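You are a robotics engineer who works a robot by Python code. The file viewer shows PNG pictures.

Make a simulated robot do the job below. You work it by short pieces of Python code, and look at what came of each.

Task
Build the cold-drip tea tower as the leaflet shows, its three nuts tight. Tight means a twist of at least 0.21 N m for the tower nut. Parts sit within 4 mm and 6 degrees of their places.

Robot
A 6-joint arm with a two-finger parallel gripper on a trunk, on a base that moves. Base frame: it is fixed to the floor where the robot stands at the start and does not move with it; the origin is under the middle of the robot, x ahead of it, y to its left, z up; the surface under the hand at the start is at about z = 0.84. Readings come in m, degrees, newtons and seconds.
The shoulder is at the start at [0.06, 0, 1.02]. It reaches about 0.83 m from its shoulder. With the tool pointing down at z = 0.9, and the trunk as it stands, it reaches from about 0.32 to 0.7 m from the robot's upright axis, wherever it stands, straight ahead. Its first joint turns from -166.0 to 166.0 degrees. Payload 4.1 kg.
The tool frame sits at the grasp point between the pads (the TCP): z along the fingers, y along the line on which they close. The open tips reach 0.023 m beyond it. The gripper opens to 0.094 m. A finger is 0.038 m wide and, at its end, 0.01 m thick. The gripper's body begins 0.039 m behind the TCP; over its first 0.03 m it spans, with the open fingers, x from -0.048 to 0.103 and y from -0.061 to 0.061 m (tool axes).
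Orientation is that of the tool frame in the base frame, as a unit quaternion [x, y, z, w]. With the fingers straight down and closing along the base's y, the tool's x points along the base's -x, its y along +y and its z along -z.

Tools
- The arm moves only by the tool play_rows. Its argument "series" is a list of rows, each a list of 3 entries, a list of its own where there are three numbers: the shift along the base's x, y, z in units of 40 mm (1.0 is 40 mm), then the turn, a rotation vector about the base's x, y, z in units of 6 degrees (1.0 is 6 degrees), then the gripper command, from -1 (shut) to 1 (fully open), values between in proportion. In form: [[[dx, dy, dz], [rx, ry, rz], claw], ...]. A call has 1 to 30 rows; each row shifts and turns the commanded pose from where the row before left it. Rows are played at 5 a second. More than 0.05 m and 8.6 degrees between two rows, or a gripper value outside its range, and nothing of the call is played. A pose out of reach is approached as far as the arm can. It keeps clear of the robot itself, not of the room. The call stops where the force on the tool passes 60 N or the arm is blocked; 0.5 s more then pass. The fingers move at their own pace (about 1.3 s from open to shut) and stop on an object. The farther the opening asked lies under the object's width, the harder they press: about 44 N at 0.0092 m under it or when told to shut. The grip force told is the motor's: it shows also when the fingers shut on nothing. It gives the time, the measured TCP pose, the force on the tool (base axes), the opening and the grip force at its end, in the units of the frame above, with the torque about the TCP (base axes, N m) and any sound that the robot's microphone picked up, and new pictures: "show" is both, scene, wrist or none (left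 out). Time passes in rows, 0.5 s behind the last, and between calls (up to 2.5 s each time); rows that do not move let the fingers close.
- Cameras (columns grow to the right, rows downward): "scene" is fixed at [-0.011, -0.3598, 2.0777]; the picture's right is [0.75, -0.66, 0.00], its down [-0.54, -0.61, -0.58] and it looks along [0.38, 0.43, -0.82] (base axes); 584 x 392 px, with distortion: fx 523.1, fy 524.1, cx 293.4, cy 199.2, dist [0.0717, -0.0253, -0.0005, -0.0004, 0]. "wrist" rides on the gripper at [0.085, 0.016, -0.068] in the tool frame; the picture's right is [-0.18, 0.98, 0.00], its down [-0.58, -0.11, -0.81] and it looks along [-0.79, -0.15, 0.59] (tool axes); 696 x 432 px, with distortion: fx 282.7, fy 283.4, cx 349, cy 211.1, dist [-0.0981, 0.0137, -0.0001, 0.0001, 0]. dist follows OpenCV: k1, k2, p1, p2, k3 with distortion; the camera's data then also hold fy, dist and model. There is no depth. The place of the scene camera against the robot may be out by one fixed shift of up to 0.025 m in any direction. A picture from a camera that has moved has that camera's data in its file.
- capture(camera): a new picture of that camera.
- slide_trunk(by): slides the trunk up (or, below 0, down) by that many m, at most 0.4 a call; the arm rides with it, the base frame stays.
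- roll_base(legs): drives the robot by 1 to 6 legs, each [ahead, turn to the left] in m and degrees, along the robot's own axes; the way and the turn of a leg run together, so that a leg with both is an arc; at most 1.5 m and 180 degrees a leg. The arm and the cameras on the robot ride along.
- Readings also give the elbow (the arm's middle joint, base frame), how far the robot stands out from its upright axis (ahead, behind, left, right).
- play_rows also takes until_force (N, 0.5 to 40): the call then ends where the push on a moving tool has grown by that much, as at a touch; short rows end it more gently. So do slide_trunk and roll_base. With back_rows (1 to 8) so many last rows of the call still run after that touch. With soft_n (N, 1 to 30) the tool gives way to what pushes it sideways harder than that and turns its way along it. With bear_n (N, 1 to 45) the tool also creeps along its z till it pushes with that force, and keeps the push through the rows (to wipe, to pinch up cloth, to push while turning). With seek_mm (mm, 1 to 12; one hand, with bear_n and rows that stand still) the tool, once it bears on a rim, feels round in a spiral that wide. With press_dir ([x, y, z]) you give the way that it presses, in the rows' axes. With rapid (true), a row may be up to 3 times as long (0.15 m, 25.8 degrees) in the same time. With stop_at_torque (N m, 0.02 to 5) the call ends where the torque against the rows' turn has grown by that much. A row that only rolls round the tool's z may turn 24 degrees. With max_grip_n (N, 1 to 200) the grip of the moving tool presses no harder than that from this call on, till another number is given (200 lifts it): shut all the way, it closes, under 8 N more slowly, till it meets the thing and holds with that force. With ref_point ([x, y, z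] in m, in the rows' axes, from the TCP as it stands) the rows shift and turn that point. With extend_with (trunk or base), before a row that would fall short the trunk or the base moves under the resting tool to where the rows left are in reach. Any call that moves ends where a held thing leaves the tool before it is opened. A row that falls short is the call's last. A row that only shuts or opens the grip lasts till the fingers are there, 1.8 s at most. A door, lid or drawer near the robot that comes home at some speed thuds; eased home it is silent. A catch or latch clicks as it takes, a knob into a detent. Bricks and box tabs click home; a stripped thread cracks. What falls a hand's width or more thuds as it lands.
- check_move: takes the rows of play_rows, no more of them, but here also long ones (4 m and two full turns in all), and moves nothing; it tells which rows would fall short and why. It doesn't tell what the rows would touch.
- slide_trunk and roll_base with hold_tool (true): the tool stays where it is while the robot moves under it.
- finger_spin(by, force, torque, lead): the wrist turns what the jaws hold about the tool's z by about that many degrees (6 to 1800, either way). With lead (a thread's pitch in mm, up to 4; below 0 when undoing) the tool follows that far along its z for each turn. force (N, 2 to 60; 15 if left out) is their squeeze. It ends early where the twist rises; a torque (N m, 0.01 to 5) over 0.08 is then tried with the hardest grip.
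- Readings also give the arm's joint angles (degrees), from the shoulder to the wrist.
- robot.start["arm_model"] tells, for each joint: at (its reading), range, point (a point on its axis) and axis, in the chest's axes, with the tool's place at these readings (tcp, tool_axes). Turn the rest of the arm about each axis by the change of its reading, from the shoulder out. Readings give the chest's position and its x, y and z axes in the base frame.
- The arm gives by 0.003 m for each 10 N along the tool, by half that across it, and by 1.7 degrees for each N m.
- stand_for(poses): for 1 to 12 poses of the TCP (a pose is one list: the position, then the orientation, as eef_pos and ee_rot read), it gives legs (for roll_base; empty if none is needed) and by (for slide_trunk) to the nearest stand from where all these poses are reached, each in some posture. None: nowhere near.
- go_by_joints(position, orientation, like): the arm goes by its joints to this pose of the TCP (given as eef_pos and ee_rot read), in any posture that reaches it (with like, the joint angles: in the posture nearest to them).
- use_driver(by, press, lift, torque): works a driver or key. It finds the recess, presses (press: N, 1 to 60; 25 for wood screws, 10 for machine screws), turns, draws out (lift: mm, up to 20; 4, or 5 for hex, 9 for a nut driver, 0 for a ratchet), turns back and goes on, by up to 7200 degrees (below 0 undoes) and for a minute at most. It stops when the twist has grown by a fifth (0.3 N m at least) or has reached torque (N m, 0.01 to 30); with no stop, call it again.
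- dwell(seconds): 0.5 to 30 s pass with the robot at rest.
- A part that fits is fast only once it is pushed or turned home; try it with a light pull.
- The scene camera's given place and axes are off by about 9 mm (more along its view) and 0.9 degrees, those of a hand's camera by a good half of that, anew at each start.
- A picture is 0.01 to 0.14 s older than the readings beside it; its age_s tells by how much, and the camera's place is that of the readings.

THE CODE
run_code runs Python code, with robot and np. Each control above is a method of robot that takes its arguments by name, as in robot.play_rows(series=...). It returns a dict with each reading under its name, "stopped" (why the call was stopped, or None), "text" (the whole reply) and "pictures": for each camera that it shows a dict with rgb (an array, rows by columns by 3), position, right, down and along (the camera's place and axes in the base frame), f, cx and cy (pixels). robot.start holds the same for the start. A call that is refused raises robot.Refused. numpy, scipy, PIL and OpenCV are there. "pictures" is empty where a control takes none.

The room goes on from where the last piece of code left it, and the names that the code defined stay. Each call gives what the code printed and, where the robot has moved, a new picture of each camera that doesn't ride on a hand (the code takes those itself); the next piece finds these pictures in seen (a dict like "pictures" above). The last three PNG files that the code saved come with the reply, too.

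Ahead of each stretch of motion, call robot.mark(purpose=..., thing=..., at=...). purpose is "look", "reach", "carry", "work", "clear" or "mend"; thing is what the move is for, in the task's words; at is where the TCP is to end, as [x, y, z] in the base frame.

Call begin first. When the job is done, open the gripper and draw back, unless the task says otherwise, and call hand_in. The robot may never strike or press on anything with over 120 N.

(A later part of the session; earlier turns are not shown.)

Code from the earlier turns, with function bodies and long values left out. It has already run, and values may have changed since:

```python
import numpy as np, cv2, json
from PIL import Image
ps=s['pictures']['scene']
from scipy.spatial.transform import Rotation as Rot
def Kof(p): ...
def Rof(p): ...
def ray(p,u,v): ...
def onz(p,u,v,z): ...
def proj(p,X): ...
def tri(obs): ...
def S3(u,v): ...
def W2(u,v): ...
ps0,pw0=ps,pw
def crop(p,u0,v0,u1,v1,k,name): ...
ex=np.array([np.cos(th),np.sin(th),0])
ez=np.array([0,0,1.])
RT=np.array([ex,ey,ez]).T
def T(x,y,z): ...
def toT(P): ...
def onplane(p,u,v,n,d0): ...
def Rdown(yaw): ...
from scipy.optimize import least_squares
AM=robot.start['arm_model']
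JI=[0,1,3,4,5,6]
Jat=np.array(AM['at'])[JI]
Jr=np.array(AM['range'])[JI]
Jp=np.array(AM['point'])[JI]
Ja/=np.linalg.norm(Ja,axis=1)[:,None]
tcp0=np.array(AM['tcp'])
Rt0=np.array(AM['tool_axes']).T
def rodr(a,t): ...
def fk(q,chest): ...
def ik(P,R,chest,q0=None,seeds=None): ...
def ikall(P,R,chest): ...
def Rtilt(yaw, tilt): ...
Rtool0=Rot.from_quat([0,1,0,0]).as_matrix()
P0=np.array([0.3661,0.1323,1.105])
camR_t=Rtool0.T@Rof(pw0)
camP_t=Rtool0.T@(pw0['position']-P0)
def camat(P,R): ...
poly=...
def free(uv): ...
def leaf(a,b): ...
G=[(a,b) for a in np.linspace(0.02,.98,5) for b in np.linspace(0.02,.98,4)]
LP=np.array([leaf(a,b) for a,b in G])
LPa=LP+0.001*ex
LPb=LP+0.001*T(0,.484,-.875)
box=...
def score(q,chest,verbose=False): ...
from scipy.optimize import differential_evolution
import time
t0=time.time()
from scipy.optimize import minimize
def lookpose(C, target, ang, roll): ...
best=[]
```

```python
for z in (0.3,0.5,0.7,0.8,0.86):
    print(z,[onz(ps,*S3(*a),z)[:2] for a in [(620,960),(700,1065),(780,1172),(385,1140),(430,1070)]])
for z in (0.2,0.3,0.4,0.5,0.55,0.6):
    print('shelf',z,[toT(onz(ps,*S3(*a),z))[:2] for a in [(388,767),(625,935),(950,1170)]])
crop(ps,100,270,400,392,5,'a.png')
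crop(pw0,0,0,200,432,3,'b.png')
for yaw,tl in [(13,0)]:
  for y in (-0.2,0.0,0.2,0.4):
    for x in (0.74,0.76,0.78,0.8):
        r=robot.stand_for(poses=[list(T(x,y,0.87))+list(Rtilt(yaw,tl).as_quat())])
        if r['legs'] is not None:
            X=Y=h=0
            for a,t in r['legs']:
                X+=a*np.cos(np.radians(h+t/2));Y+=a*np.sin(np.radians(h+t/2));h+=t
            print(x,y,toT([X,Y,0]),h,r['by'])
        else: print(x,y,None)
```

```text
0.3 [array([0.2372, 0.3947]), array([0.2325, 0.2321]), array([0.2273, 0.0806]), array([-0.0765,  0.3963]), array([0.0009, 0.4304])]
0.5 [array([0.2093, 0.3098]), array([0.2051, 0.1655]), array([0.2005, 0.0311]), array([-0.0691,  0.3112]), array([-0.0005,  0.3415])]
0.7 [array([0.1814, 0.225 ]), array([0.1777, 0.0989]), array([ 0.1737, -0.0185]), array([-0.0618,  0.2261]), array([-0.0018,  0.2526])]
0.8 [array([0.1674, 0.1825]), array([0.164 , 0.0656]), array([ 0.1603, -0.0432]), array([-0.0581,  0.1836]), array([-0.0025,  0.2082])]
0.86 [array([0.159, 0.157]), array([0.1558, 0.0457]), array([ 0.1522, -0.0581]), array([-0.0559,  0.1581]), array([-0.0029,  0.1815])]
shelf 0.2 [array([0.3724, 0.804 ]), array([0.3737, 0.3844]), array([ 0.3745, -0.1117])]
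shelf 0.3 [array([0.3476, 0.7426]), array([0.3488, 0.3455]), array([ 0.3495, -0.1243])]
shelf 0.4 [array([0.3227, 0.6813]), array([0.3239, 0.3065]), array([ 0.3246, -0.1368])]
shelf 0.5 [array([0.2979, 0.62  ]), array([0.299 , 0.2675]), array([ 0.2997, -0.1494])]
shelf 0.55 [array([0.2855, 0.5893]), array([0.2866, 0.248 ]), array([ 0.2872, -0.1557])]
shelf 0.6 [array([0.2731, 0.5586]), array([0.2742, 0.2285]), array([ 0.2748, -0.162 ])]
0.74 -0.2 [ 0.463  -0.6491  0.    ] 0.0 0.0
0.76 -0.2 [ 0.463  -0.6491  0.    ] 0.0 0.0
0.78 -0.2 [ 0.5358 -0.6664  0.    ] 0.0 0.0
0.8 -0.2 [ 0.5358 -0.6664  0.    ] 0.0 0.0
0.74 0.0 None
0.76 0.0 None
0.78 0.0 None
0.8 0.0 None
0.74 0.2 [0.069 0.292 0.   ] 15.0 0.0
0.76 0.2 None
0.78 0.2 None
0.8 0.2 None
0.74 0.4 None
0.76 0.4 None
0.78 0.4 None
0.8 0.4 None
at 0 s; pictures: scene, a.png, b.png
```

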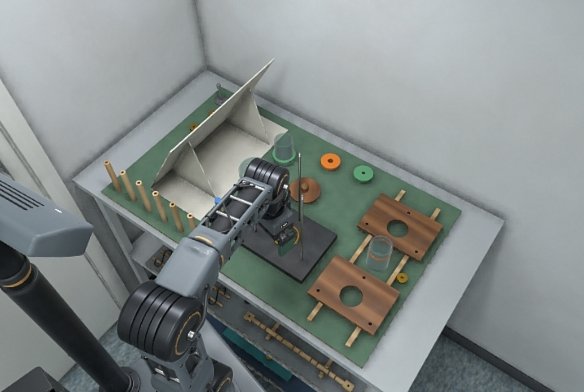

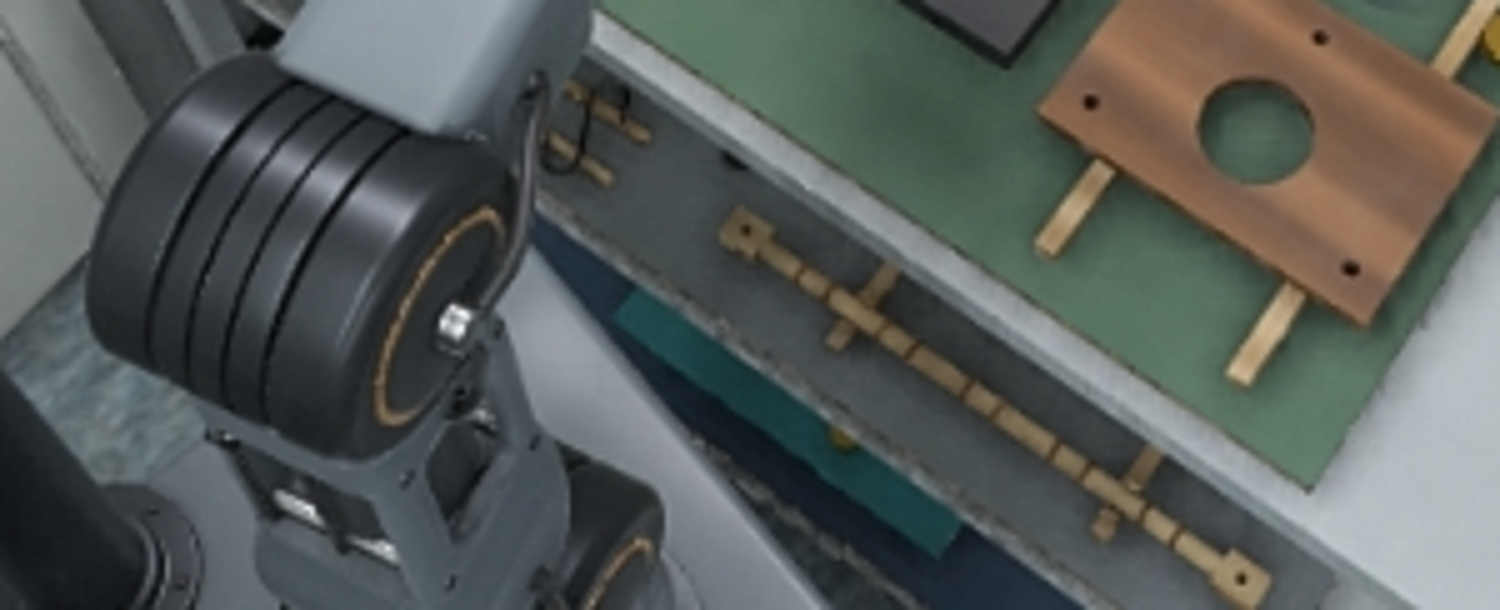

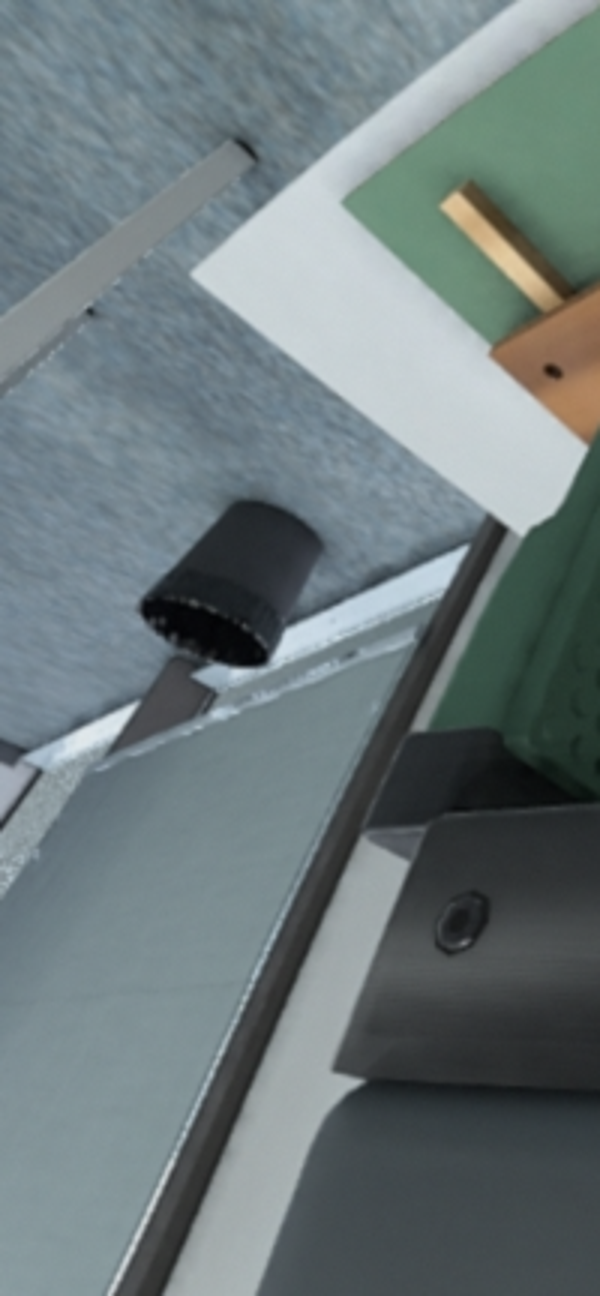

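```python
for n,a in [('A',(728,163)),('C',(1008,60)),('B',(892,254)),('ring',(877,168)),('c1',(634,103)),('c2',(745,322))]: print(n,toT(onz(pw0,*W2(*a),0.852)))
def simlegs(st,legs,tcp=(0.366,0.132)):
    x,y,h=st; mx=my=-9; tr=[]
    for a,t in legs:
        for i in range(50):
            hm=np.radians(h+t/100); x+=a/50*np.cos(hm); y+=a/50*np.sin(hm); h+=t/50
            c,s=np.cos(np.radians(h)),np.sin(np.radians(h))
            for u,v in [(.255,.268),(.255,-.268),(-.255,.268),(-.255,-.268)]:
                mx=max(mx,x+c*u-s*v); my=max(my,y+s*u+c*v)
        tr.append((round(x,3),round(y,3),round(h,1),round(x+c*tcp[0]-s*tcp[1],3),round(y+s*tcp[0]+c*tcp[1],3)))
    return tr,mx,my
print(simlegs((0,0,-13.3),[[-0.30,0],[0,80],[0.385,-66.7]]))
print(simlegs((0,0,-13.3),[[-0.30,-20],[0,88],[0.33,-54.7]]))
print(simlegs((0,0,-13.3),[[-0.32,-20],[0,88],[0.32,-54.7]]))
ch=(list(T(0,0.28,1.02)),13.3)
best=[]
for roll in range(0,360,30):
    P,R=lookpose(T(.58,.65,1.17),leaf(.5,.5),40,roll)
    for q in ikall(P,R,ch)[:2]:
        r=minimize(lambda q:-score(q,ch),np.clip(q,[-99,1,17,-154,-104,-164],[-1,109,119,154,104,164]),method='Nelder-Mead',bounds=[(-100,0),(0,110),(16,120),(-155,155),(-105,105),(-165,165)],options=dict(maxfev=700))
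        best.append((-r.fun,roll,r.x))
best.sort(key=lambda b:-b[0])
for b in best[:8]:
    print(b); score(b[2],ch,True)
```

```text
A [0.4738 0.0248 0.852 ]
C [0.4751 0.1843 0.852 ]
B [0.5797 0.1044 0.852 ]
ring [0.5117 0.1065 0.852 ]
c1 [ 0.4196 -0.0092  0.852 ]
c2 [ 0.5998 -0.0111  0.852 ]
([(np.float64(-0.292), np.float64(0.069), -13.3, np.float64(0.095), np.float64(0.113)), (np.float64(-0.292), np.float64(0.069), 66.7, np.float64(-0.268), np.float64(0.457)), (np.float64(0.012), np.float64(0.269), -0.0, np.float64(0.378), np.float64(0.401))], np.float64(0.303974868887907), np.float64(0.5889492595970892))
([(np.float64(-0.274), np.float64(0.118), -33.3, np.float64(0.104), np.float64(0.027)), (np.float64(-0.274), np.float64(0.118), 54.7, np.float64(-0.17), np.float64(0.493)), (np.float64(0.008), np.float64(0.264), 0.0, np.float64(0.374), np.float64(0.396))], np.float64(0.30538342922259953), np.float64(0.5828375918363768))
([(np.float64(-0.292), np.float64(0.126), -33.3, np.float64(0.086), np.float64(0.035)), (np.float64(-0.292), np.float64(0.126), 54.7, np.float64(-0.189), np.float64(0.501)), (np.float64(-0.019), np.float64(0.267), 0.0, np.float64(0.347), np.float64(0.399))], np.float64(0.30499448125444045), np.float64(0.5871174298995671))
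(np.float64(0.4813781263885866), 210, array([-35.8282,  20.7563,  46.3145,  -9.0581,  84.9585, 136.672 ]))
0.33494444742022045 0.48811458691450954 2.9998743608934717 [0.5661 0.6893 1.4632] [0.381  0.4779 1.259 ] [0.4959 0.6315 1.3946]
(np.float64(0.44838232102489783), 240, array([-47.2225,   0.4471,  83.2245, 154.9163, -65.4222, -30.8866]))
0.30827134343263946 0.4886073370097588 1.3822176456451416 [0.4839 0.695  1.4175] [0.2962 0.4927 1.2105] [0.3982 0.6437 1.3455]
(np.float64(0.43193732701134946), 240, array([-49.3843,   2.2956,  75.1875, -24.4612,  73.8846, 136.1189]))
0.2935726254415981 0.46121571855481547 2.9999965008266765 [0.4704 0.695  1.4327] [0.2765 0.5089 1.2429] [0.3725 0.6559 1.3648]
(np.float64(0.36847113483587607), 270, array([ -61.4351,    0.    ,  106.9524,  -92.5577,   87.8384, -147.1185]))
0.4351002745497864 0.6264723209822716 -38.82590233212187 [0.4334 0.695  1.3712] [0.2642 0.4802 1.1905] [0.3687 0.6263 1.3108]
(np.float64(0.2985496626895636), 330, array([ -48.753 ,   27.0308,   43.2658,  117.3283, -104.9999,   68.1142]))
0.19114745721016538 0.3580075798988773 2.999982877433755 [0.555  0.6616 1.5059] [0.3442 0.464  1.3045] [0.4664 0.5342 1.4483]
(np.float64(0.28256006242805964), 300, array([ -61.3648,    9.5675,   68.8769,  109.0018, -104.8216,   65.4552]))
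0.18566498445164498 0.32298359325471565 3.000032565808449 [0.4459 0.6551 1.5267] [0.2429 0.4714 1.3071] [0.3659 0.5614 1.4654]
(np.float64(0.2700672649168717), 300, array([ -65.6579,    2.803 ,   73.9765,  -90.6798,  105.    , -164.7476]))
0.39838349811748164 0.47468815605009995 -47.84351173822857 [0.4067 0.6827 1.5557] [0.2152 0.4548 1.35  ] [0.3434 0.5989 1.4914]
(np.float64(0.2693901944540594), 270, array([-61.5821,   0.2799,  94.5611,  88.9597, -92.4412,  24.5076]))
0.44798160002919873 0.586682471224284 -30.710112862868154 [0.4318 0.6931 1.4472] [0.2575 0.4756 1.2587] [0.3717 0.6191 1.3859]
at 0 s; pictures: none, as the robot has not moved
```

```python
import pickle
LOG=[]; PICS={}
def snap(name,cam='wrist',r=None):
    c=robot.capture(camera=cam)['pictures'][cam]; c=dict(c); 
    if r is None and LOG: r=LOG[-1]
    c['eef']=np.array(r['eef_pos']); c['rot']=np.array(r['ee_rot']); PICS[name]=c
    pickle.dump(PICS,open('pics.pkl','wb')); return c
def rep(r,full=False):
    LOG.append({k:v for k,v in r.items() if k!='pictures'})
    R=RT.T@Rot.from_quat(r['ee_rot']).as_matrix()
    print('t',r['t'],'stop:',r['stopped'],'| P',toT(r['eef_pos']),'z',R[:,2],'x',R[:,0],'| F',toT(r['ft_force']).round(1),'M',toT(r['moment']).round(2),'| w',r['gripper_width'],'g',r['grip_force'],'| q',r['joint angles'])
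    extra={k:v for k,v in r.items() if k not in ('t','stopped','text','eef_pos','ee_rot','ft_force','moment','gripper_width','grip_force','joint angles','elbow','trunk travel left (down, up)','robot x, y, heading','stands out','chest position','chest axes','pictures')}
    if extra: print('   ',extra)
    if full: print(r['text'])
    return r
def show(p,name,k=2,rot=False):
    im=Image.fromarray(p['rgb']); im=im.resize((im.width*k,im.height*k),Image.BICUBIC)
    if rot: im=im.rotate(180)
    im.save(name)
LOG.append({k:v for k,v in robot.start.items() if k!='pictures'})
PICS['w0']=dict(pw0,eef=P0,rot=np.array([0,1.,0,0])); PICS['s0']=dict(ps0)
robot.mark(purpose='look',thing='leaflet',at=list(T(0.5,0.575,1.21)))
rep(robot.slide_trunk(by=0.13)); snap('w1')
r=rep(robot.roll_base(legs=[[-0.30,-20],[0,88]]),True)
snap('w2'); snap('s2','scene')
show(PICS['s2'],'s.png',3); show(PICS['w1'],'a.png'); show(PICS['w2'],'w.png')
```

```text
t 2.1 stop: None | P [0.3861 0.0441 1.2337] z [ 0.  0. -1.] x [-0.9732  0.23    0.    ] | F [0.4 0.6 0.2] M [-0.01  0.    0.04] | w 0.094 g 0.1 | q [-23.4, -6.9, 0.0, 111.9, 0.0, 75.0, 23.4]
t 7.8 stop: None | P [-0.1676  0.4937  1.2334] z [-0.0019 -0.0007 -1.    ] x [-0.5862 -0.8102  0.0017] | F [ 0.5 -0.2  0.3] M [ 0.01 -0.01  0.04] | w 0.094 g 0.0 | q [-23.4, -6.9, 0.0, 111.9, 0.0, 75.0, 23.4]
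t: 7.8
eef_pos: [-0.2767, 0.4419, 1.2334]
ee_rot: [-0.555, 0.832, 0.0, -0.001]
ft_force: [0.5, -0.1, 0.3]
moment: [0.01, -0.01, 0.04]
gripper_width: 0.094
grip_force: 0.0
joint angles: [-23.4, -6.9, 0.0, 111.9, 0.0, 75.0, 23.4]
elbow: [-0.2734, 0.1069, 1.4633]
trunk travel left (down, up): [-0.579, 0.011]
robot x, y, heading: [-0.2925, 0.0502, 67.2]
stands out: [0.415, 0.256, 0.298, 0.268]
chest position: [-0.2965, 0.0532, 1.1501]
chest axes: [[0.3865, 0.9223, 0.0], [-0.9223, 0.3865, -0.0001], [-0.0001, 0.0001, 1.0]]
at 8 s; pictures: scene, s.png, a.png, w.png
```

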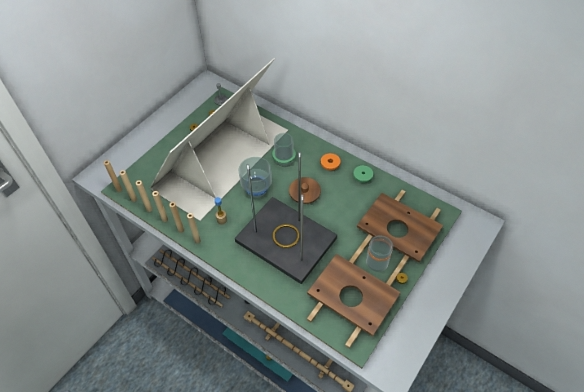

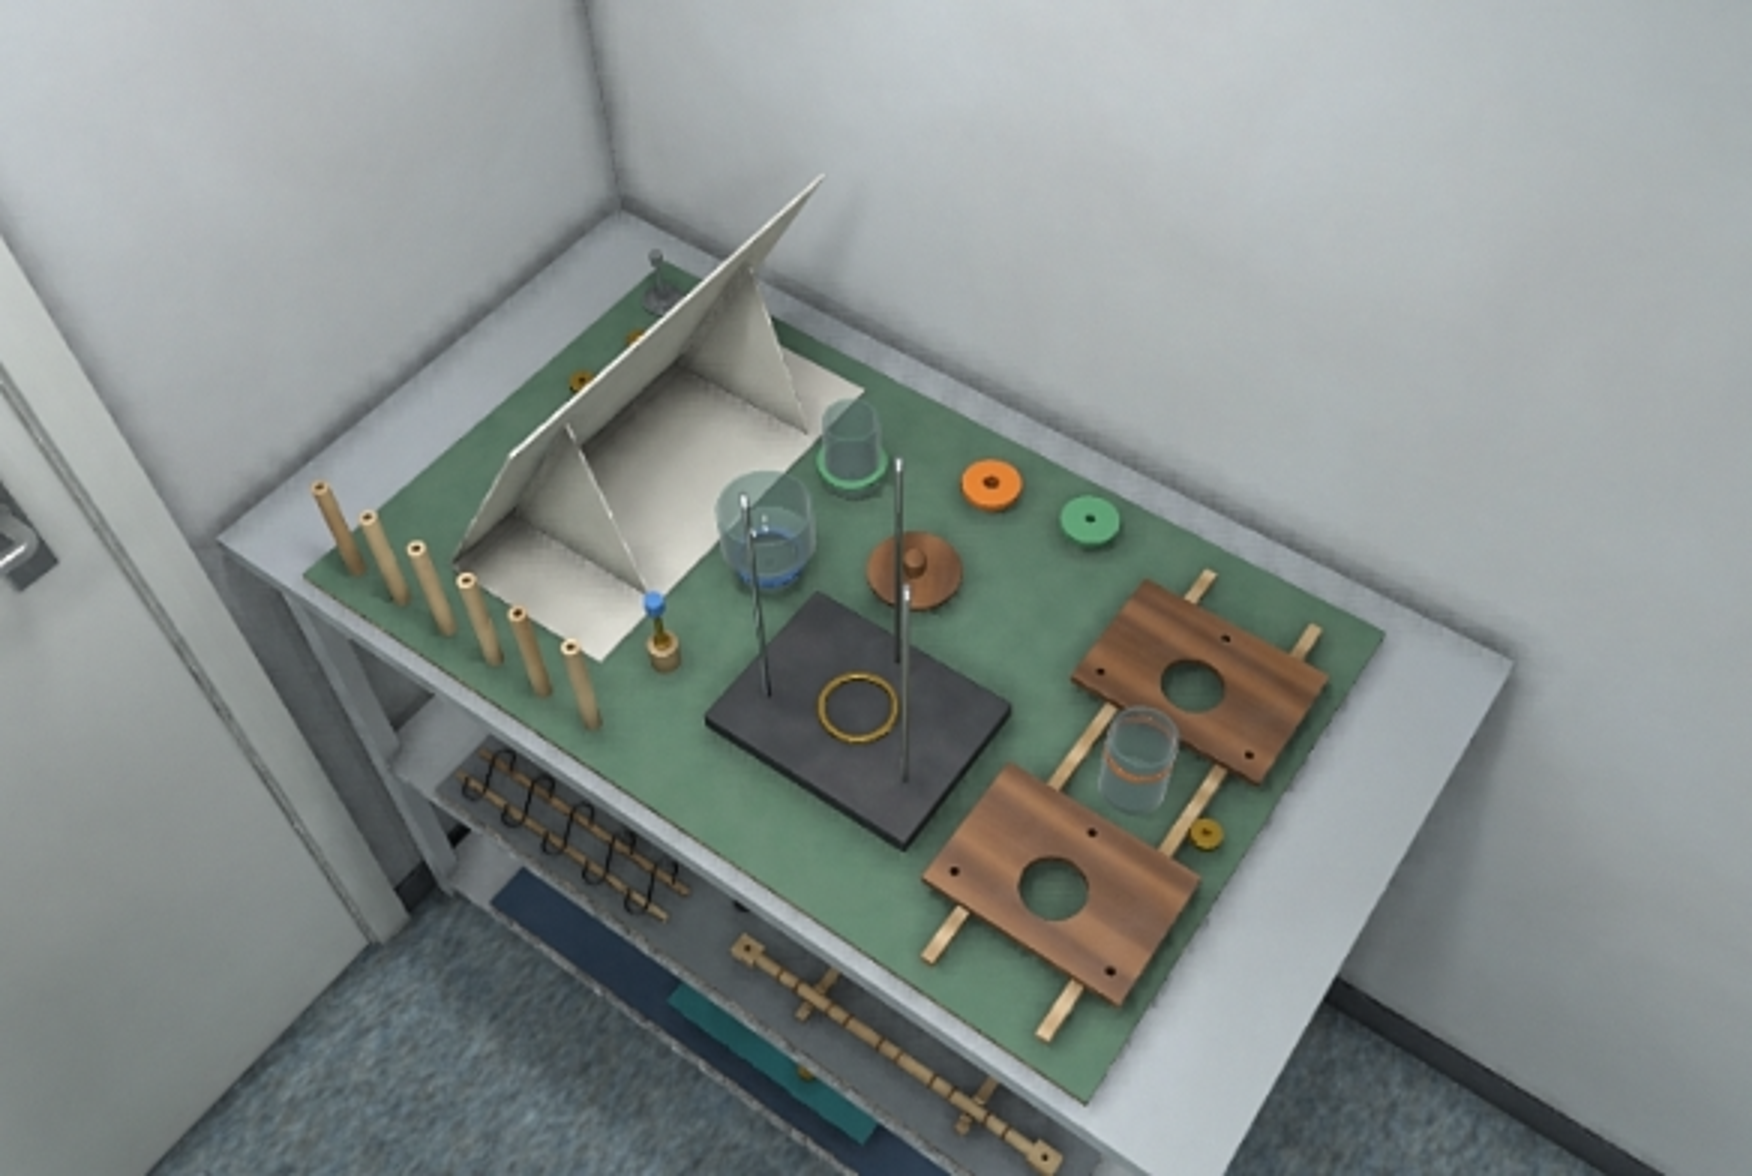

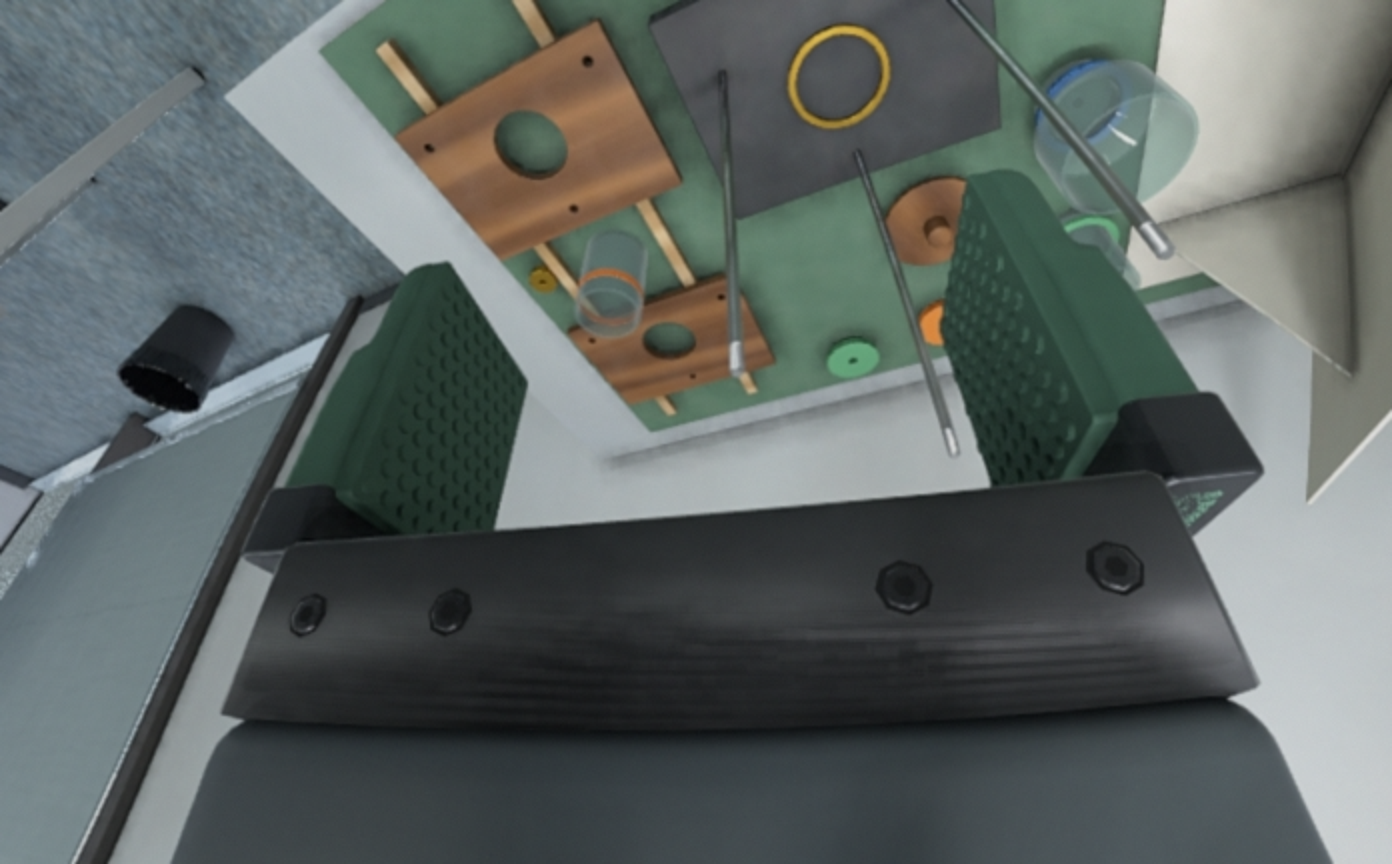

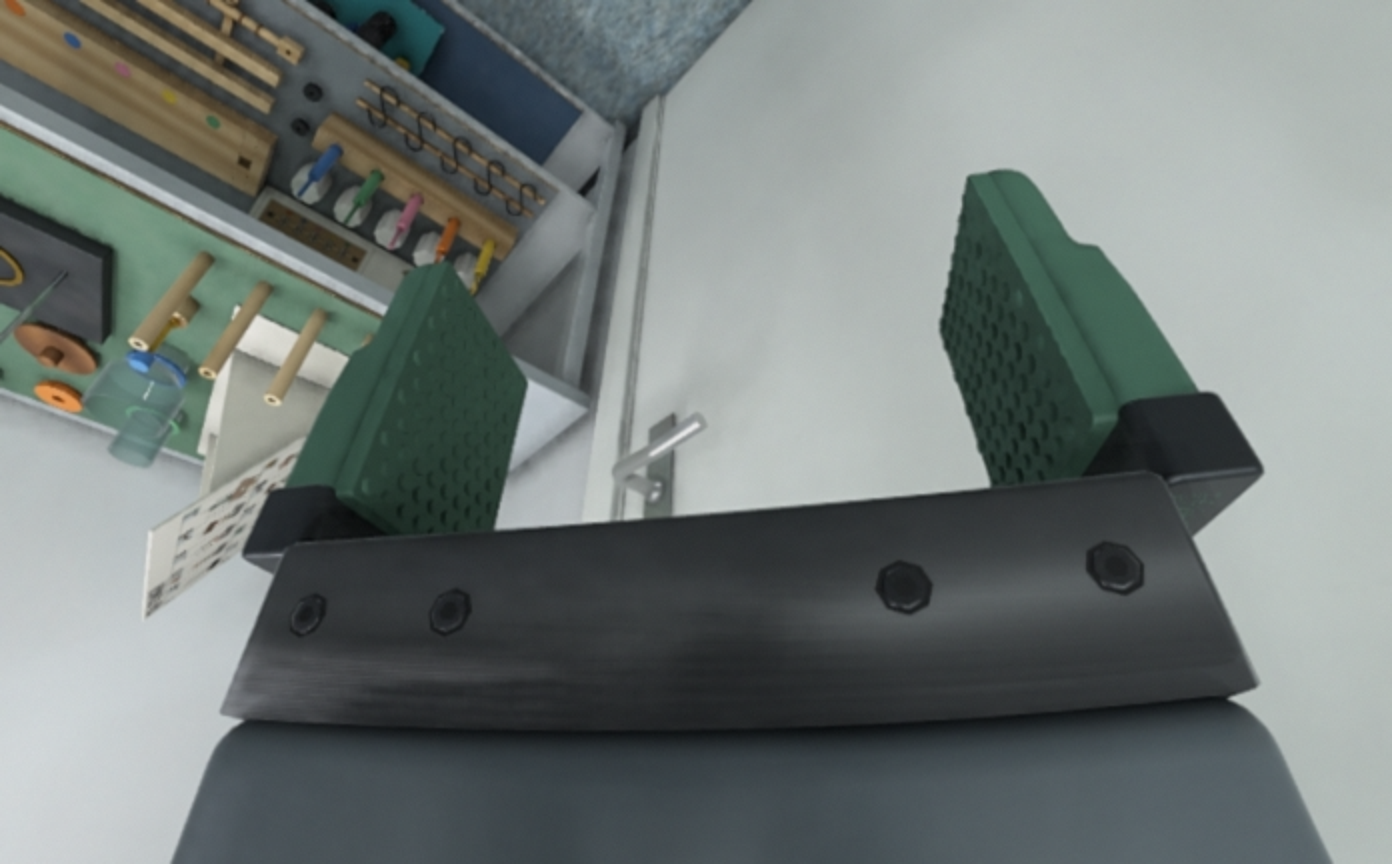

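```python
def chest():
    r=LOG[-1]; a=np.array(r['chest axes'])[0]; return (np.array(r['chest position']),np.degrees(np.arctan2(a[1],a[0])))
def qnow(): return np.array(LOG[-1]['joint angles'])[JI]
r=rep(robot.roll_base(legs=[[0.33,-54]])); print(toT(chest()[0]),chest()[1]-13.3, r['stands out'])
snap('w3'); snap('s3','scene')
def RTt(yaw,tilt=0): return Rtilt(yaw+13.3,tilt)
for x in (0.45,0.5,0.55,0.58):
  for yw in (-60,-80):
    q,e=ik(T(x,0.575,1.21),RTt(yw),chest(),qnow()); c=camat(T(x,0.575,1.21),RTt(yw)); print(x,yw,q.round(0),round(e,4),toT(c['position'])); print((free(proj(c,LP))>0).reshape(5,4).T.astype(int))
show(PICS['s3'],'s.png',3); show(PICS['w3'],'w.png')
```

```text
t 11.2 stop: None | P [0.3772 0.3939 1.2345] z [-0.0002 -0.002  -1.    ] x [-1.      0.0057  0.0002] | F [-0.5  0.1 -0.7] M [ 0.03 -0.02 -0.04] | w 0.094 g 0.1 | q [-23.3, -6.9, 0.0, 111.9, 0.0, 75.0, 23.3]
[0.0114 0.266  1.1495] -0.3796767067644158 [0.415, 0.255, 0.298, 0.268]
0.45 -60 [-40.  22.  80.   0.  78.  99.] 0.0 [0.4211 0.6568 1.2763]
[[0 0 1 1 1]
 [0 0 1 1 1]
 [0 0 1 1 1]
 [1 1 1 1 1]]
0.45 -80 [-40.  22.  80.   0.  78. 119.] 0.0 [0.4508 0.6618 1.2763]
[[1 0 0 1 1]
 [1 0 0 1 1]
 [1 1 1 1 1]
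 [1 1 1 1 1]]
0.5 -60 [-36.  31.  68.   0.  82.  96.] 0.0 [0.4711 0.6568 1.2763]
[[0 0 1 1 0]
 [0 1 1 1 1]
 [0 1 1 1 1]
 [1 1 1 1 0]]
0.5 -80 [-36.  31.  68.   0.  82. 116.] 0.0 [0.5008 0.6618 1.2763]
[[0 0 1 1 1]
 [1 0 1 1 1]
 [1 1 1 1 1]
 [1 1 1 1 1]]
0.55 -60 [-33.  41.  51.   0.  88.  93.] 0.0 [0.5211 0.6568 1.2763]
[[0 1 1 1 0]
 [0 1 1 1 1]
 [0 1 1 1 1]
 [1 1 1 1 0]]
0.55 -80 [-33.  41.  51.   0.  88. 113.] 0.0 [0.5508 0.6618 1.2763]
[[0 0 1 1 0]
 [0 0 1 1 1]
 [1 1 1 1 1]
 [1 1 1 1 1]]
0.58 -60 [-32.  50.  35.   0.  95.  91.] 0.0 [0.5511 0.6568 1.2763]
[[0 1 1 0 1]
 [1 1 1 1 1]
 [1 1 1 1 1]
 [1 1 1 1 0]]
0.58 -80 [-32.  50.  35.   0.  95. 111.] 0.0 [0.5808 0.6618 1.2763]
[[0 1 1 1 0]
 [0 1 1 1 0]
 [1 1 1 1 1]
 [1 1 1 1 1]]
at 11 s; pictures: scene, s.png, w.png
```

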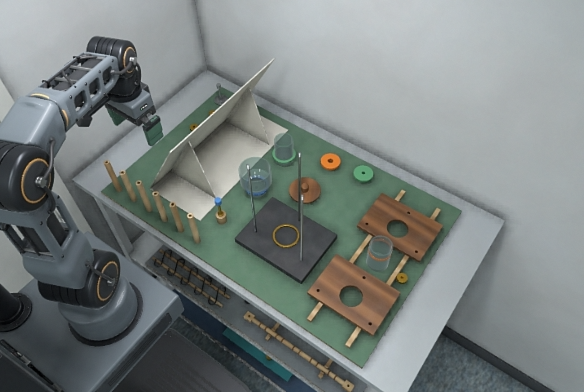

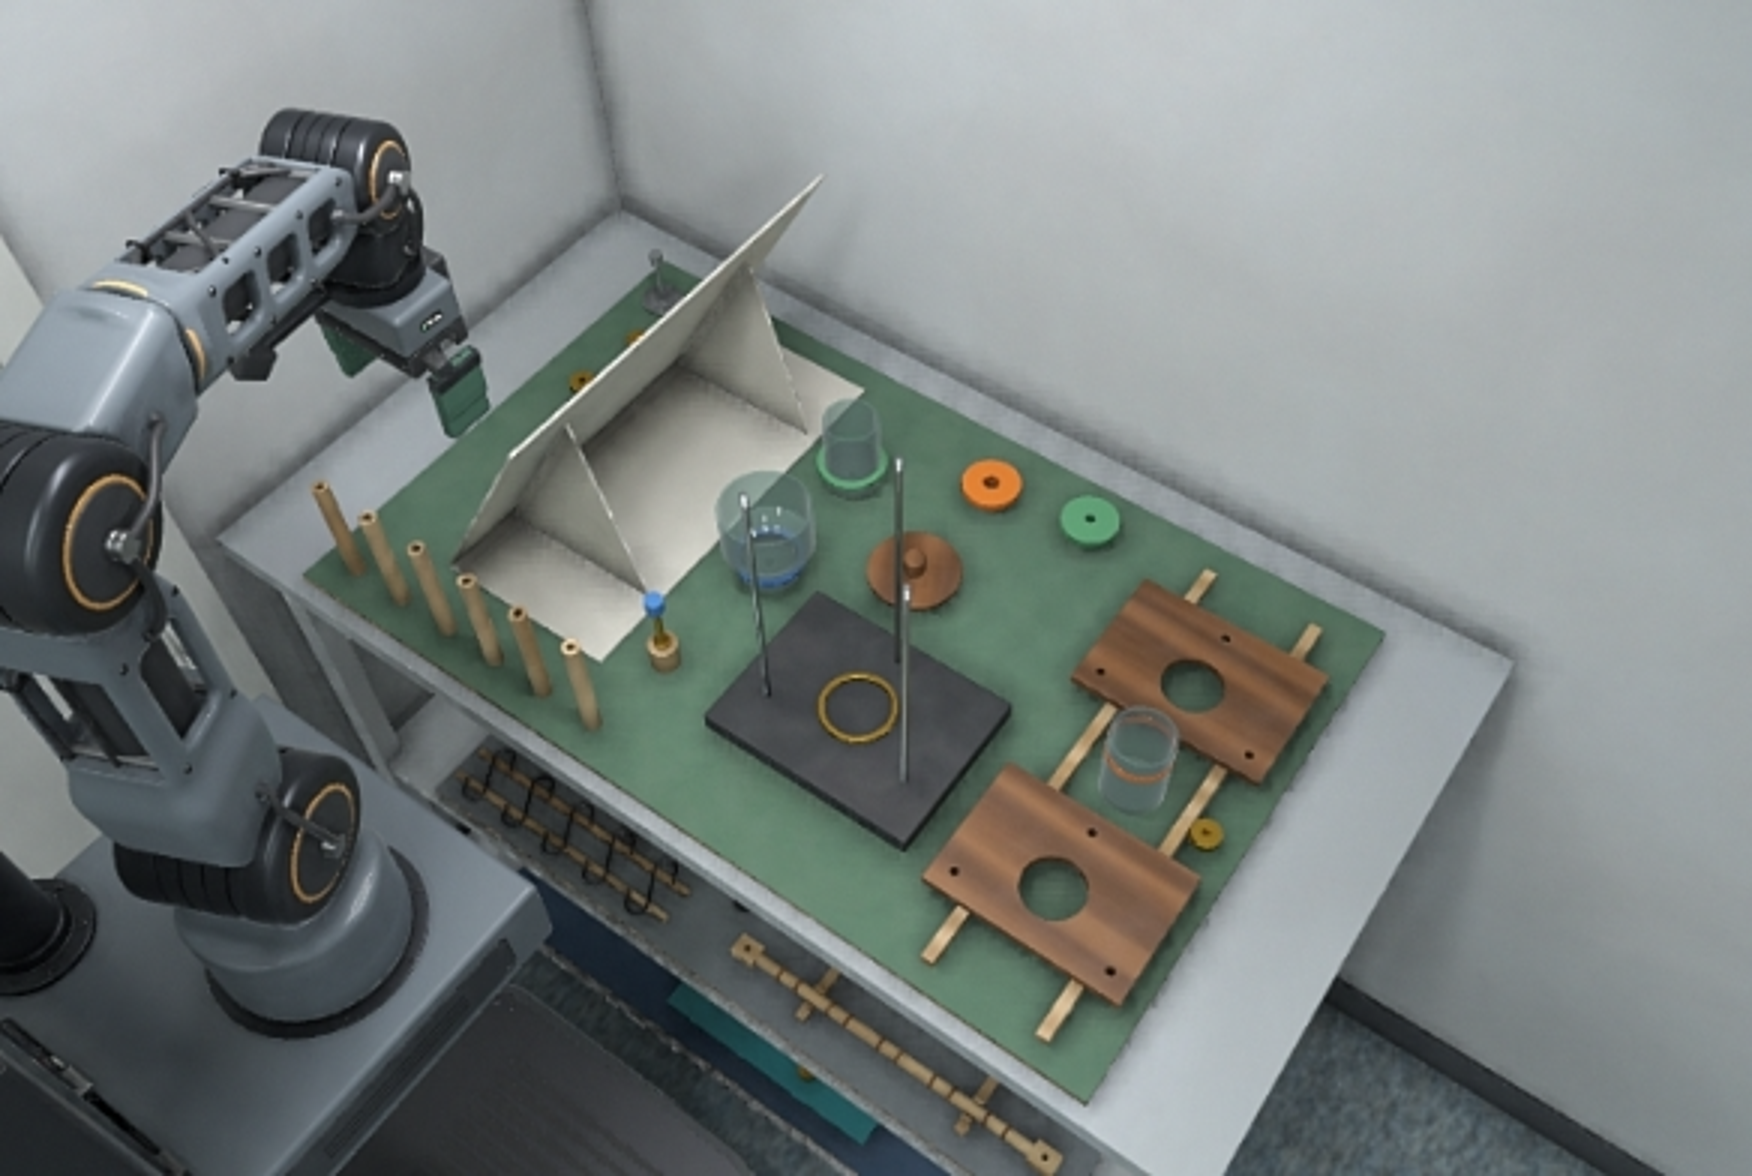

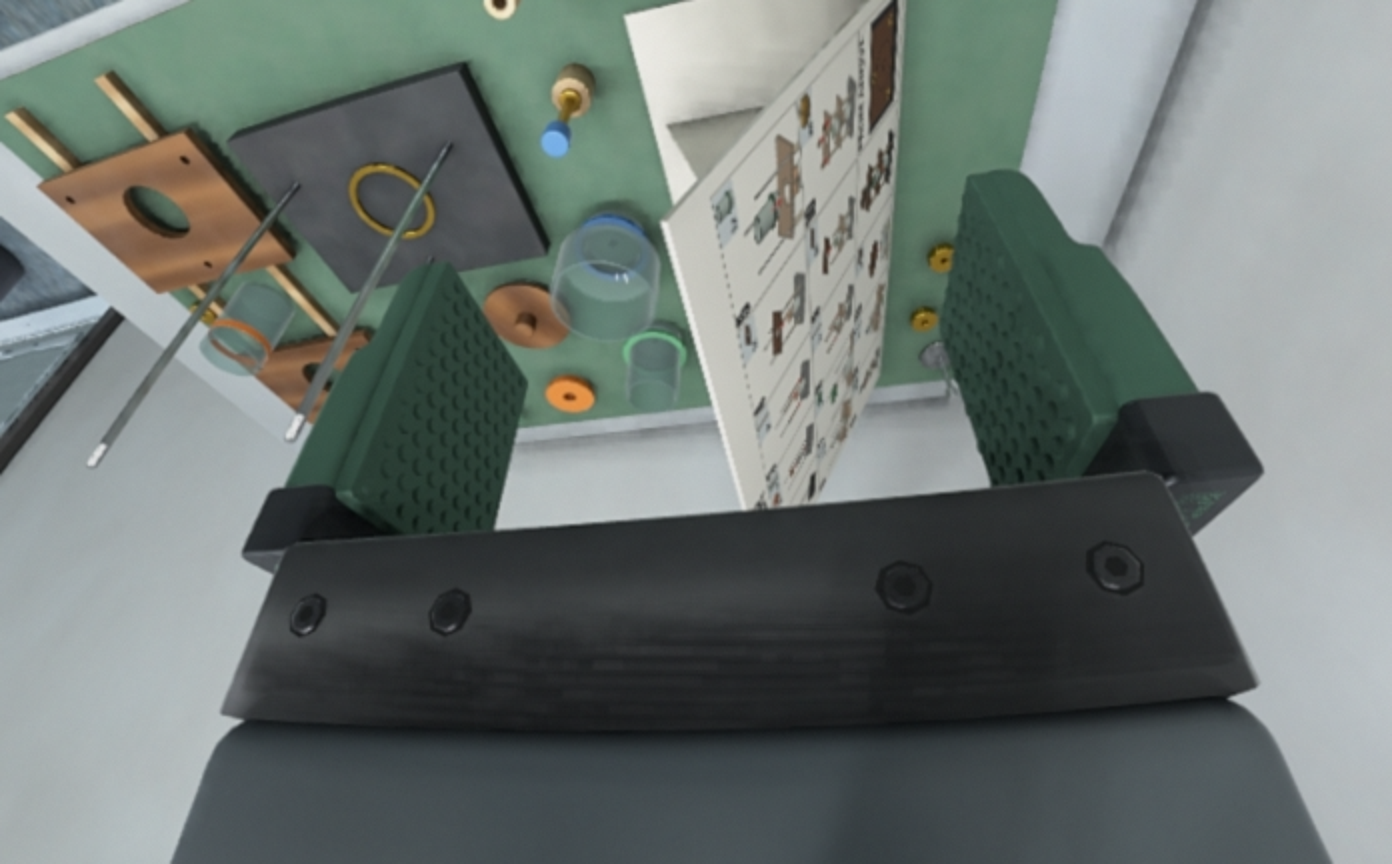

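```python
from scipy.spatial.transform import Slerp
from scipy.ndimage import gaussian_filter1d
CMD={'P':np.array(LOG[-1]['eef_pos']),'R':Rot.from_quat(LOG[-1]['ee_rot']),'g':1.0}
def sync():
    CMD['P']=np.array(LOG[-1]['eef_pos']); CMD['R']=Rot.from_quat(LOG[-1]['ee_rot'])
def claw(w): return float(np.clip(2*w/0.094-1,-1,1))
def plan(wps,v=0.035,w=7.5,ease=True,blend=0.6,start=None):
    """wps: list of (P,R,g); returns list of (P,R,g) per row"""
    st=start or (CMD['P'],CMD['R'],CMD['g'])
    Ps=[st[0]];Rs=[st[1]];gs=[st[2]]
    for P,R,g in wps:
        Ps.append(np.array(Ps[-1] if P is None else P,float));Rs.append(Rs[-1] if R is None else R);gs.append(gs[-1] if g is None else g)
    d=[max(np.linalg.norm(Ps[i+1]-Ps[i])/v,np.degrees((Rs[i+1]*Rs[i].inv()).magnitude())/w,1e-3) for i in range(len(Ps)-1)]
    s=np.r_[0,np.cumsum(d)]; L=s[-1]
    sl=Slerp(s,Rot.concatenate(Rs)); Ps=np.array(Ps)
    n=max(1,int(np.ceil(L+(1.0 if ease and L>1 else 0))))
    wt=np.ones(n)
    if ease and n>2: wt[0]=wt[-1]=0.5
    u=np.cumsum(wt)/wt.sum()*L; out=[]
    for k,x in enumerate(u):
        b=min(blend,x,L-x) if len(d)>1 else 0
        xs=np.clip(x+np.linspace(-b,b,7),0,L)
        P=np.array([np.interp(xs,s,Ps[:,i]).mean() for i in range(3)])
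        out.append((P,sl(xs).mean(),float(np.interp(min(x,L),s,gs))))
    return out
def torows(path):
    rows=[];P,R=CMD['P'],CMD['R']
    for p,r,g in path:
        rows.append([[float(a) for a in (p-P)/0.04],[float(a) for a in np.degrees((r*R.inv()).as_rotvec())/6],float(g)]);P,R=p,r
    return rows
def simq(path,q=None,ch=None,pr=True):
    q=qnow() if q is None else q; ch=ch or chest(); qs=[];es=[]
    for p,r,g in path:
        q,e=ik(p,r,ch,q); qs.append(q); es.append(e)
    qs=np.array(qs)
    if pr: print('n',len(path),'maxerr',round(max(es),4),'qmin',qs.min(0).round(0),'qmax',qs.max(0).round(0),'maxstep',np.abs(np.diff(qs,axis=0)).max(0).round(0) if len(qs)>1 else '','end',qs[-1].round(0))
    return qs,max(es)
def play(path,**kw):
    for i in range(0,len(path),30):
        pp=path[i:i+30]
        r=rep(robot.play_rows(series=torows(pp),**kw)); CMD['g']=pp[-1][2]
        if r['stopped']: sync(); break
        CMD['P'],CMD['R']=pp[-1][0],pp[-1][1]
    e=np.array(r['eef_pos'])-CMD['P']; ea=np.degrees((Rot.from_quat(r['ee_rot'])*CMD['R'].inv()).as_rotvec())
    print('    err mm',(toT(e)*1000).round(1),'deg',toT(ea).round(2))
    return r
def rect(p,k=3.5,name='leaf.png',off=0):
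    a,b=np.meshgrid(np.linspace(-.04,1.04,int(420*k*1.08)),np.linspace(-.04,1.04,int(300*k*1.08)))
    X=np.stack([0.828-a*0.419,0.377+b*0.145+off,1.102-b*0.262],-1).reshape(-1,3)@RT.T
    uv=proj(p,X).reshape(a.shape+(2,)).astype(np.float32)
    im=cv2.remap(p['rgb'],uv[...,0],uv[...,1],cv2.INTER_LANCZOS4); Image.fromarray(im).save(name); return im
path=plan([(T(0.52,0.565,1.17),RTt(-80,6),None)])
simq(path); print(robot.check_move(series=torows(path))['text'])
c=camat(path[-1][0],path[-1][1]); print(toT(c['position'])); print((free(proj(c,LP))>0).reshape(5,4).T.astype(int))
print('box max y',((box@path[-1][1].as_matrix().T+path[-1][0])@RT).max(0))
robot.mark(purpose='look',thing='leaflet',at=list(path[-1][0]))
r=play(path); p=snap('w4'); show(p,'w.png',2,True); rect(p)
```

```text
n 12 maxerr 0.0 qmin [-36.  -5.  67.  -5.  72.  28.] qmax [-24.  35. 111.  -0.  80. 117.] maxstep [2. 5. 6. 1. 2. 9.] end [-36.  35.  67.  -5.  80. 117.]
every row is in reach
[0.5197 0.6581 1.227 ]
[[0 0 1 1 1]
 [1 0 1 1 1]
 [1 1 1 1 1]
 [1 0 0 0 0]]
box max y [0.5958 0.7057 1.2851]
t 14.0 stop: None | P [0.5216 0.5651 1.1693] z [ 0.018  -0.1037 -0.9944] x [-0.1681  0.9801 -0.1052] | F [-0.2  0.5 -0.3] M [-0.02 -0.01  0.01] | w 0.094 g 0.0 | q [-35.9, 35.7, 0.0, 66.6, -5.5, 80.3, 116.7]
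    {"joints allow a turn about the tool's z of": [50.0, -280.0]}
    err mm [ 1.6  0.1 -0.7] deg [-0.04 -0.02 -0.27]
at 14 s; pictures: scene, w.png, leaf.png
```

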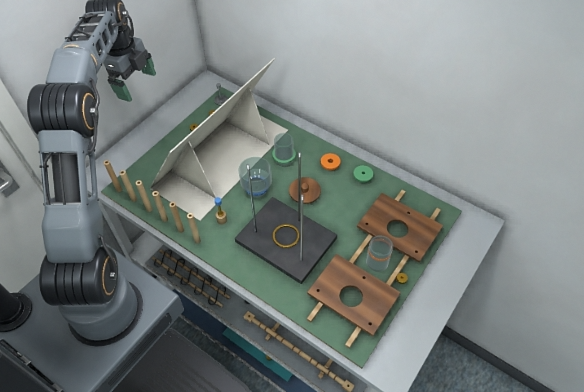

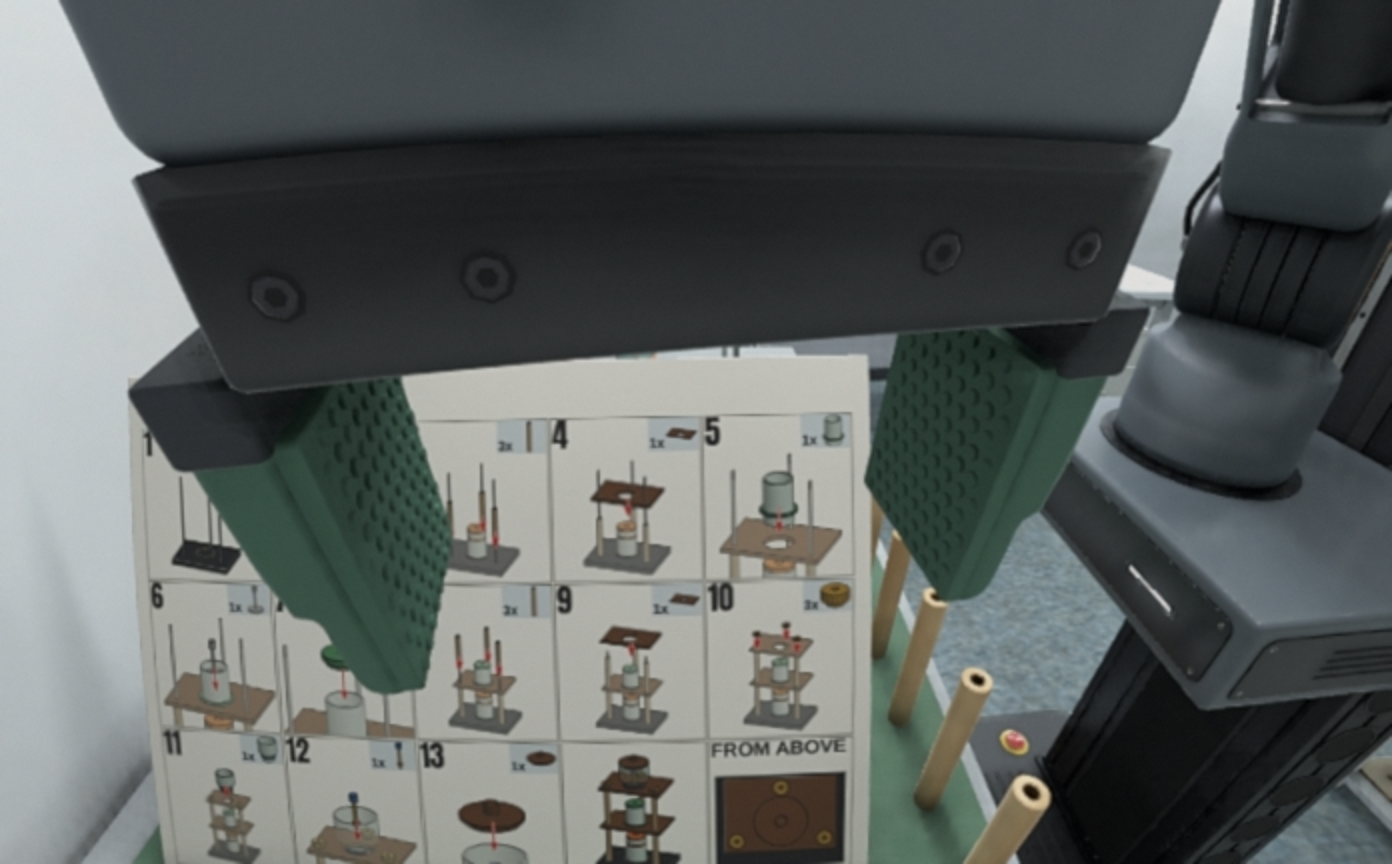

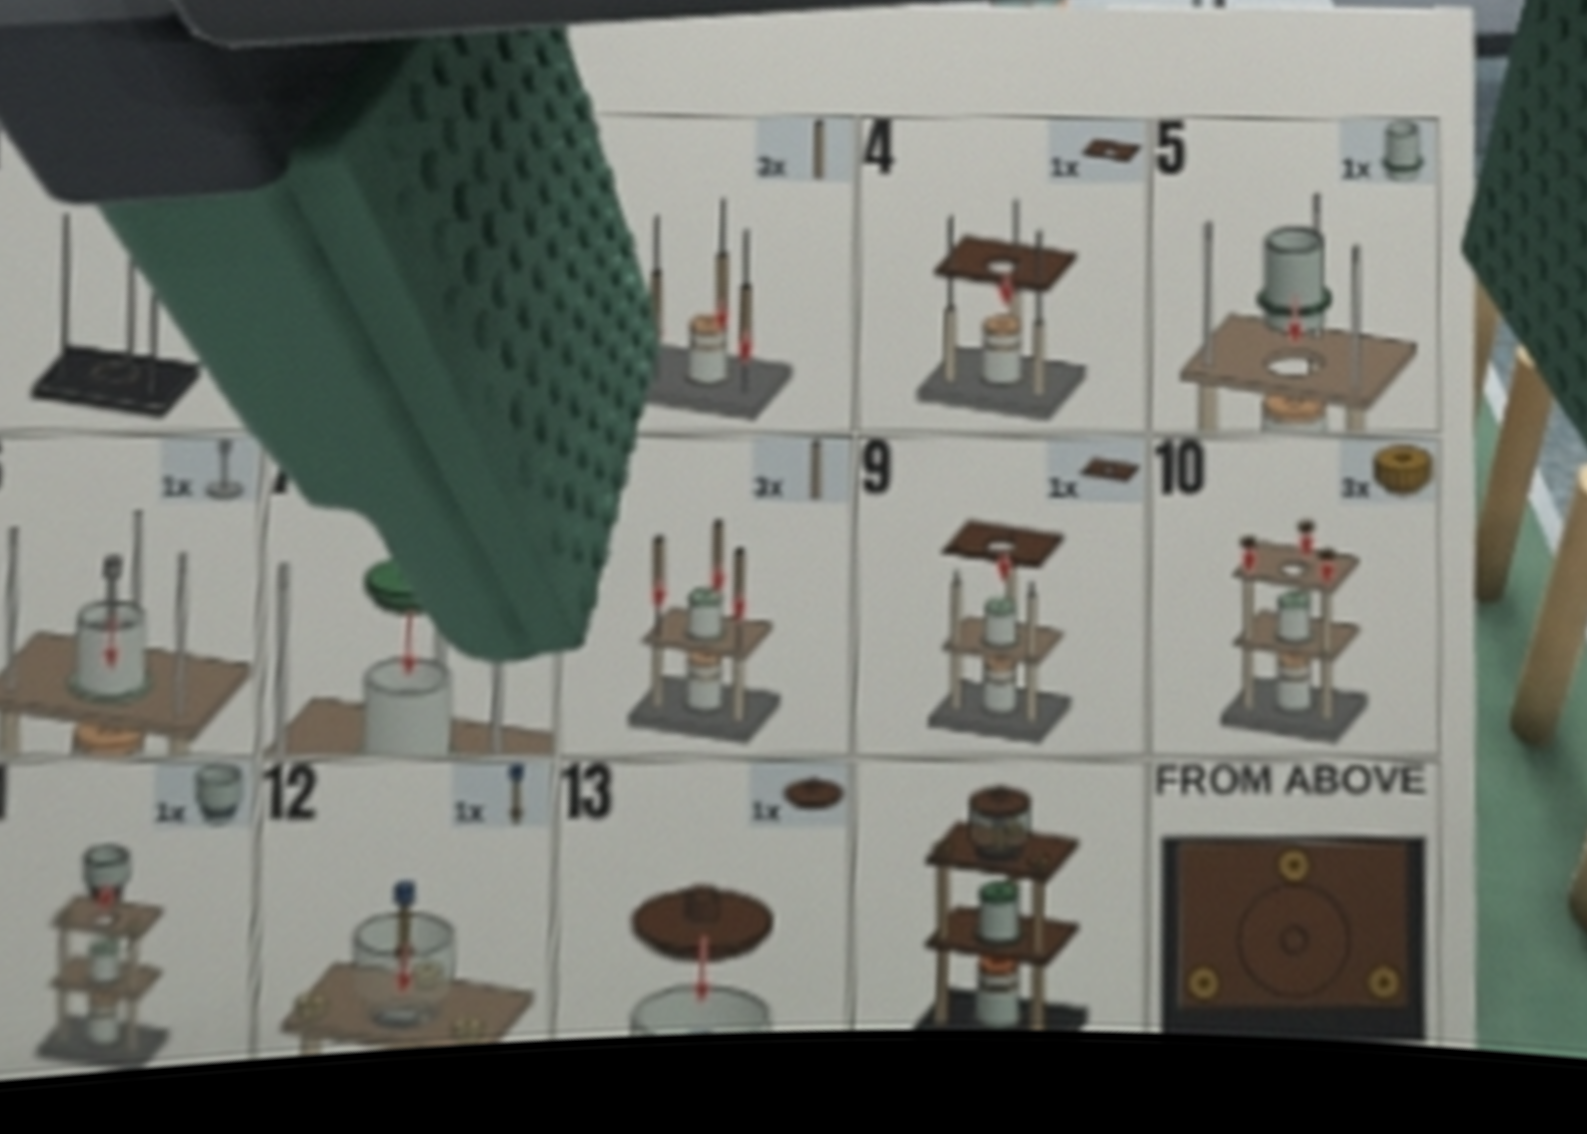

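```python
for P,R in [(T(0.62,0.57,1.17),RTt(-62,6)),(T(0.61,0.57,1.18),RTt(-58,5)),(T(0.60,0.575,1.19),RTt(-58,3))]:
    path=plan([(P,R,None)]); simq(path); c=camat(P,R); print(toT(c['position'])); print((free(proj(c,LP))).reshape(5,4).T.astype(int)); print(((box@R.as_matrix().T+P)@RT).max(0))
```

```text
n 4 maxerr 0.0032 qmin [-35.  38.  13.  -6.  82.  92.] qmax [-31.  66.  62.  -6. 101. 113.] maxstep [ 2. 11. 19.  0.  8.  8.] end [-31.  66.  13.  -6. 101.  92.]
[0.591  0.6585 1.227 ]
[[ -6   7  24 -43  58]
 [ 14  80  56   2  90]
 [ 13  83  66  44  23]
 [ 43  18  -6 -32 -56]]
[0.7038 0.7174 1.2851]
n 4 maxerr 0.0 qmin [-35.  38.  20.  -5.  82.  88.] qmax [-31.  61.  62.  -5.  99. 112.] maxstep [ 2.  9. 16.  0.  7.  9.] end [-31.  61.  20.  -5.  99.  88.]
[0.5754 0.6554 1.2386]
[[ -5  10  30 -38  69]
 [ 23  83  59  10  98]
 [ 17  83  66  38  10]
 [ 36  27  -2 -34 -66]]
[0.6949 0.7155 1.2944]
n 4 maxerr 0.0 qmin [-35.  38.  25.  -5.  82.  89.] qmax [-32.  58.  63.  -3.  98. 112.] maxstep [ 1.  8. 15.  1.  6.  9.] end [-32.  58.  25.  -3.  98.  89.]
[0.5665 0.6586 1.2517]
[[ -9   7  28 -51  51]
 [ 22  78  64   3  79]
 [ 14  77  76  49  21]
 [ 26  40  11 -18 -48]]
[0.6857 0.7175 1.3027]
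at 14 s; pictures: none, as the robot has not moved
```

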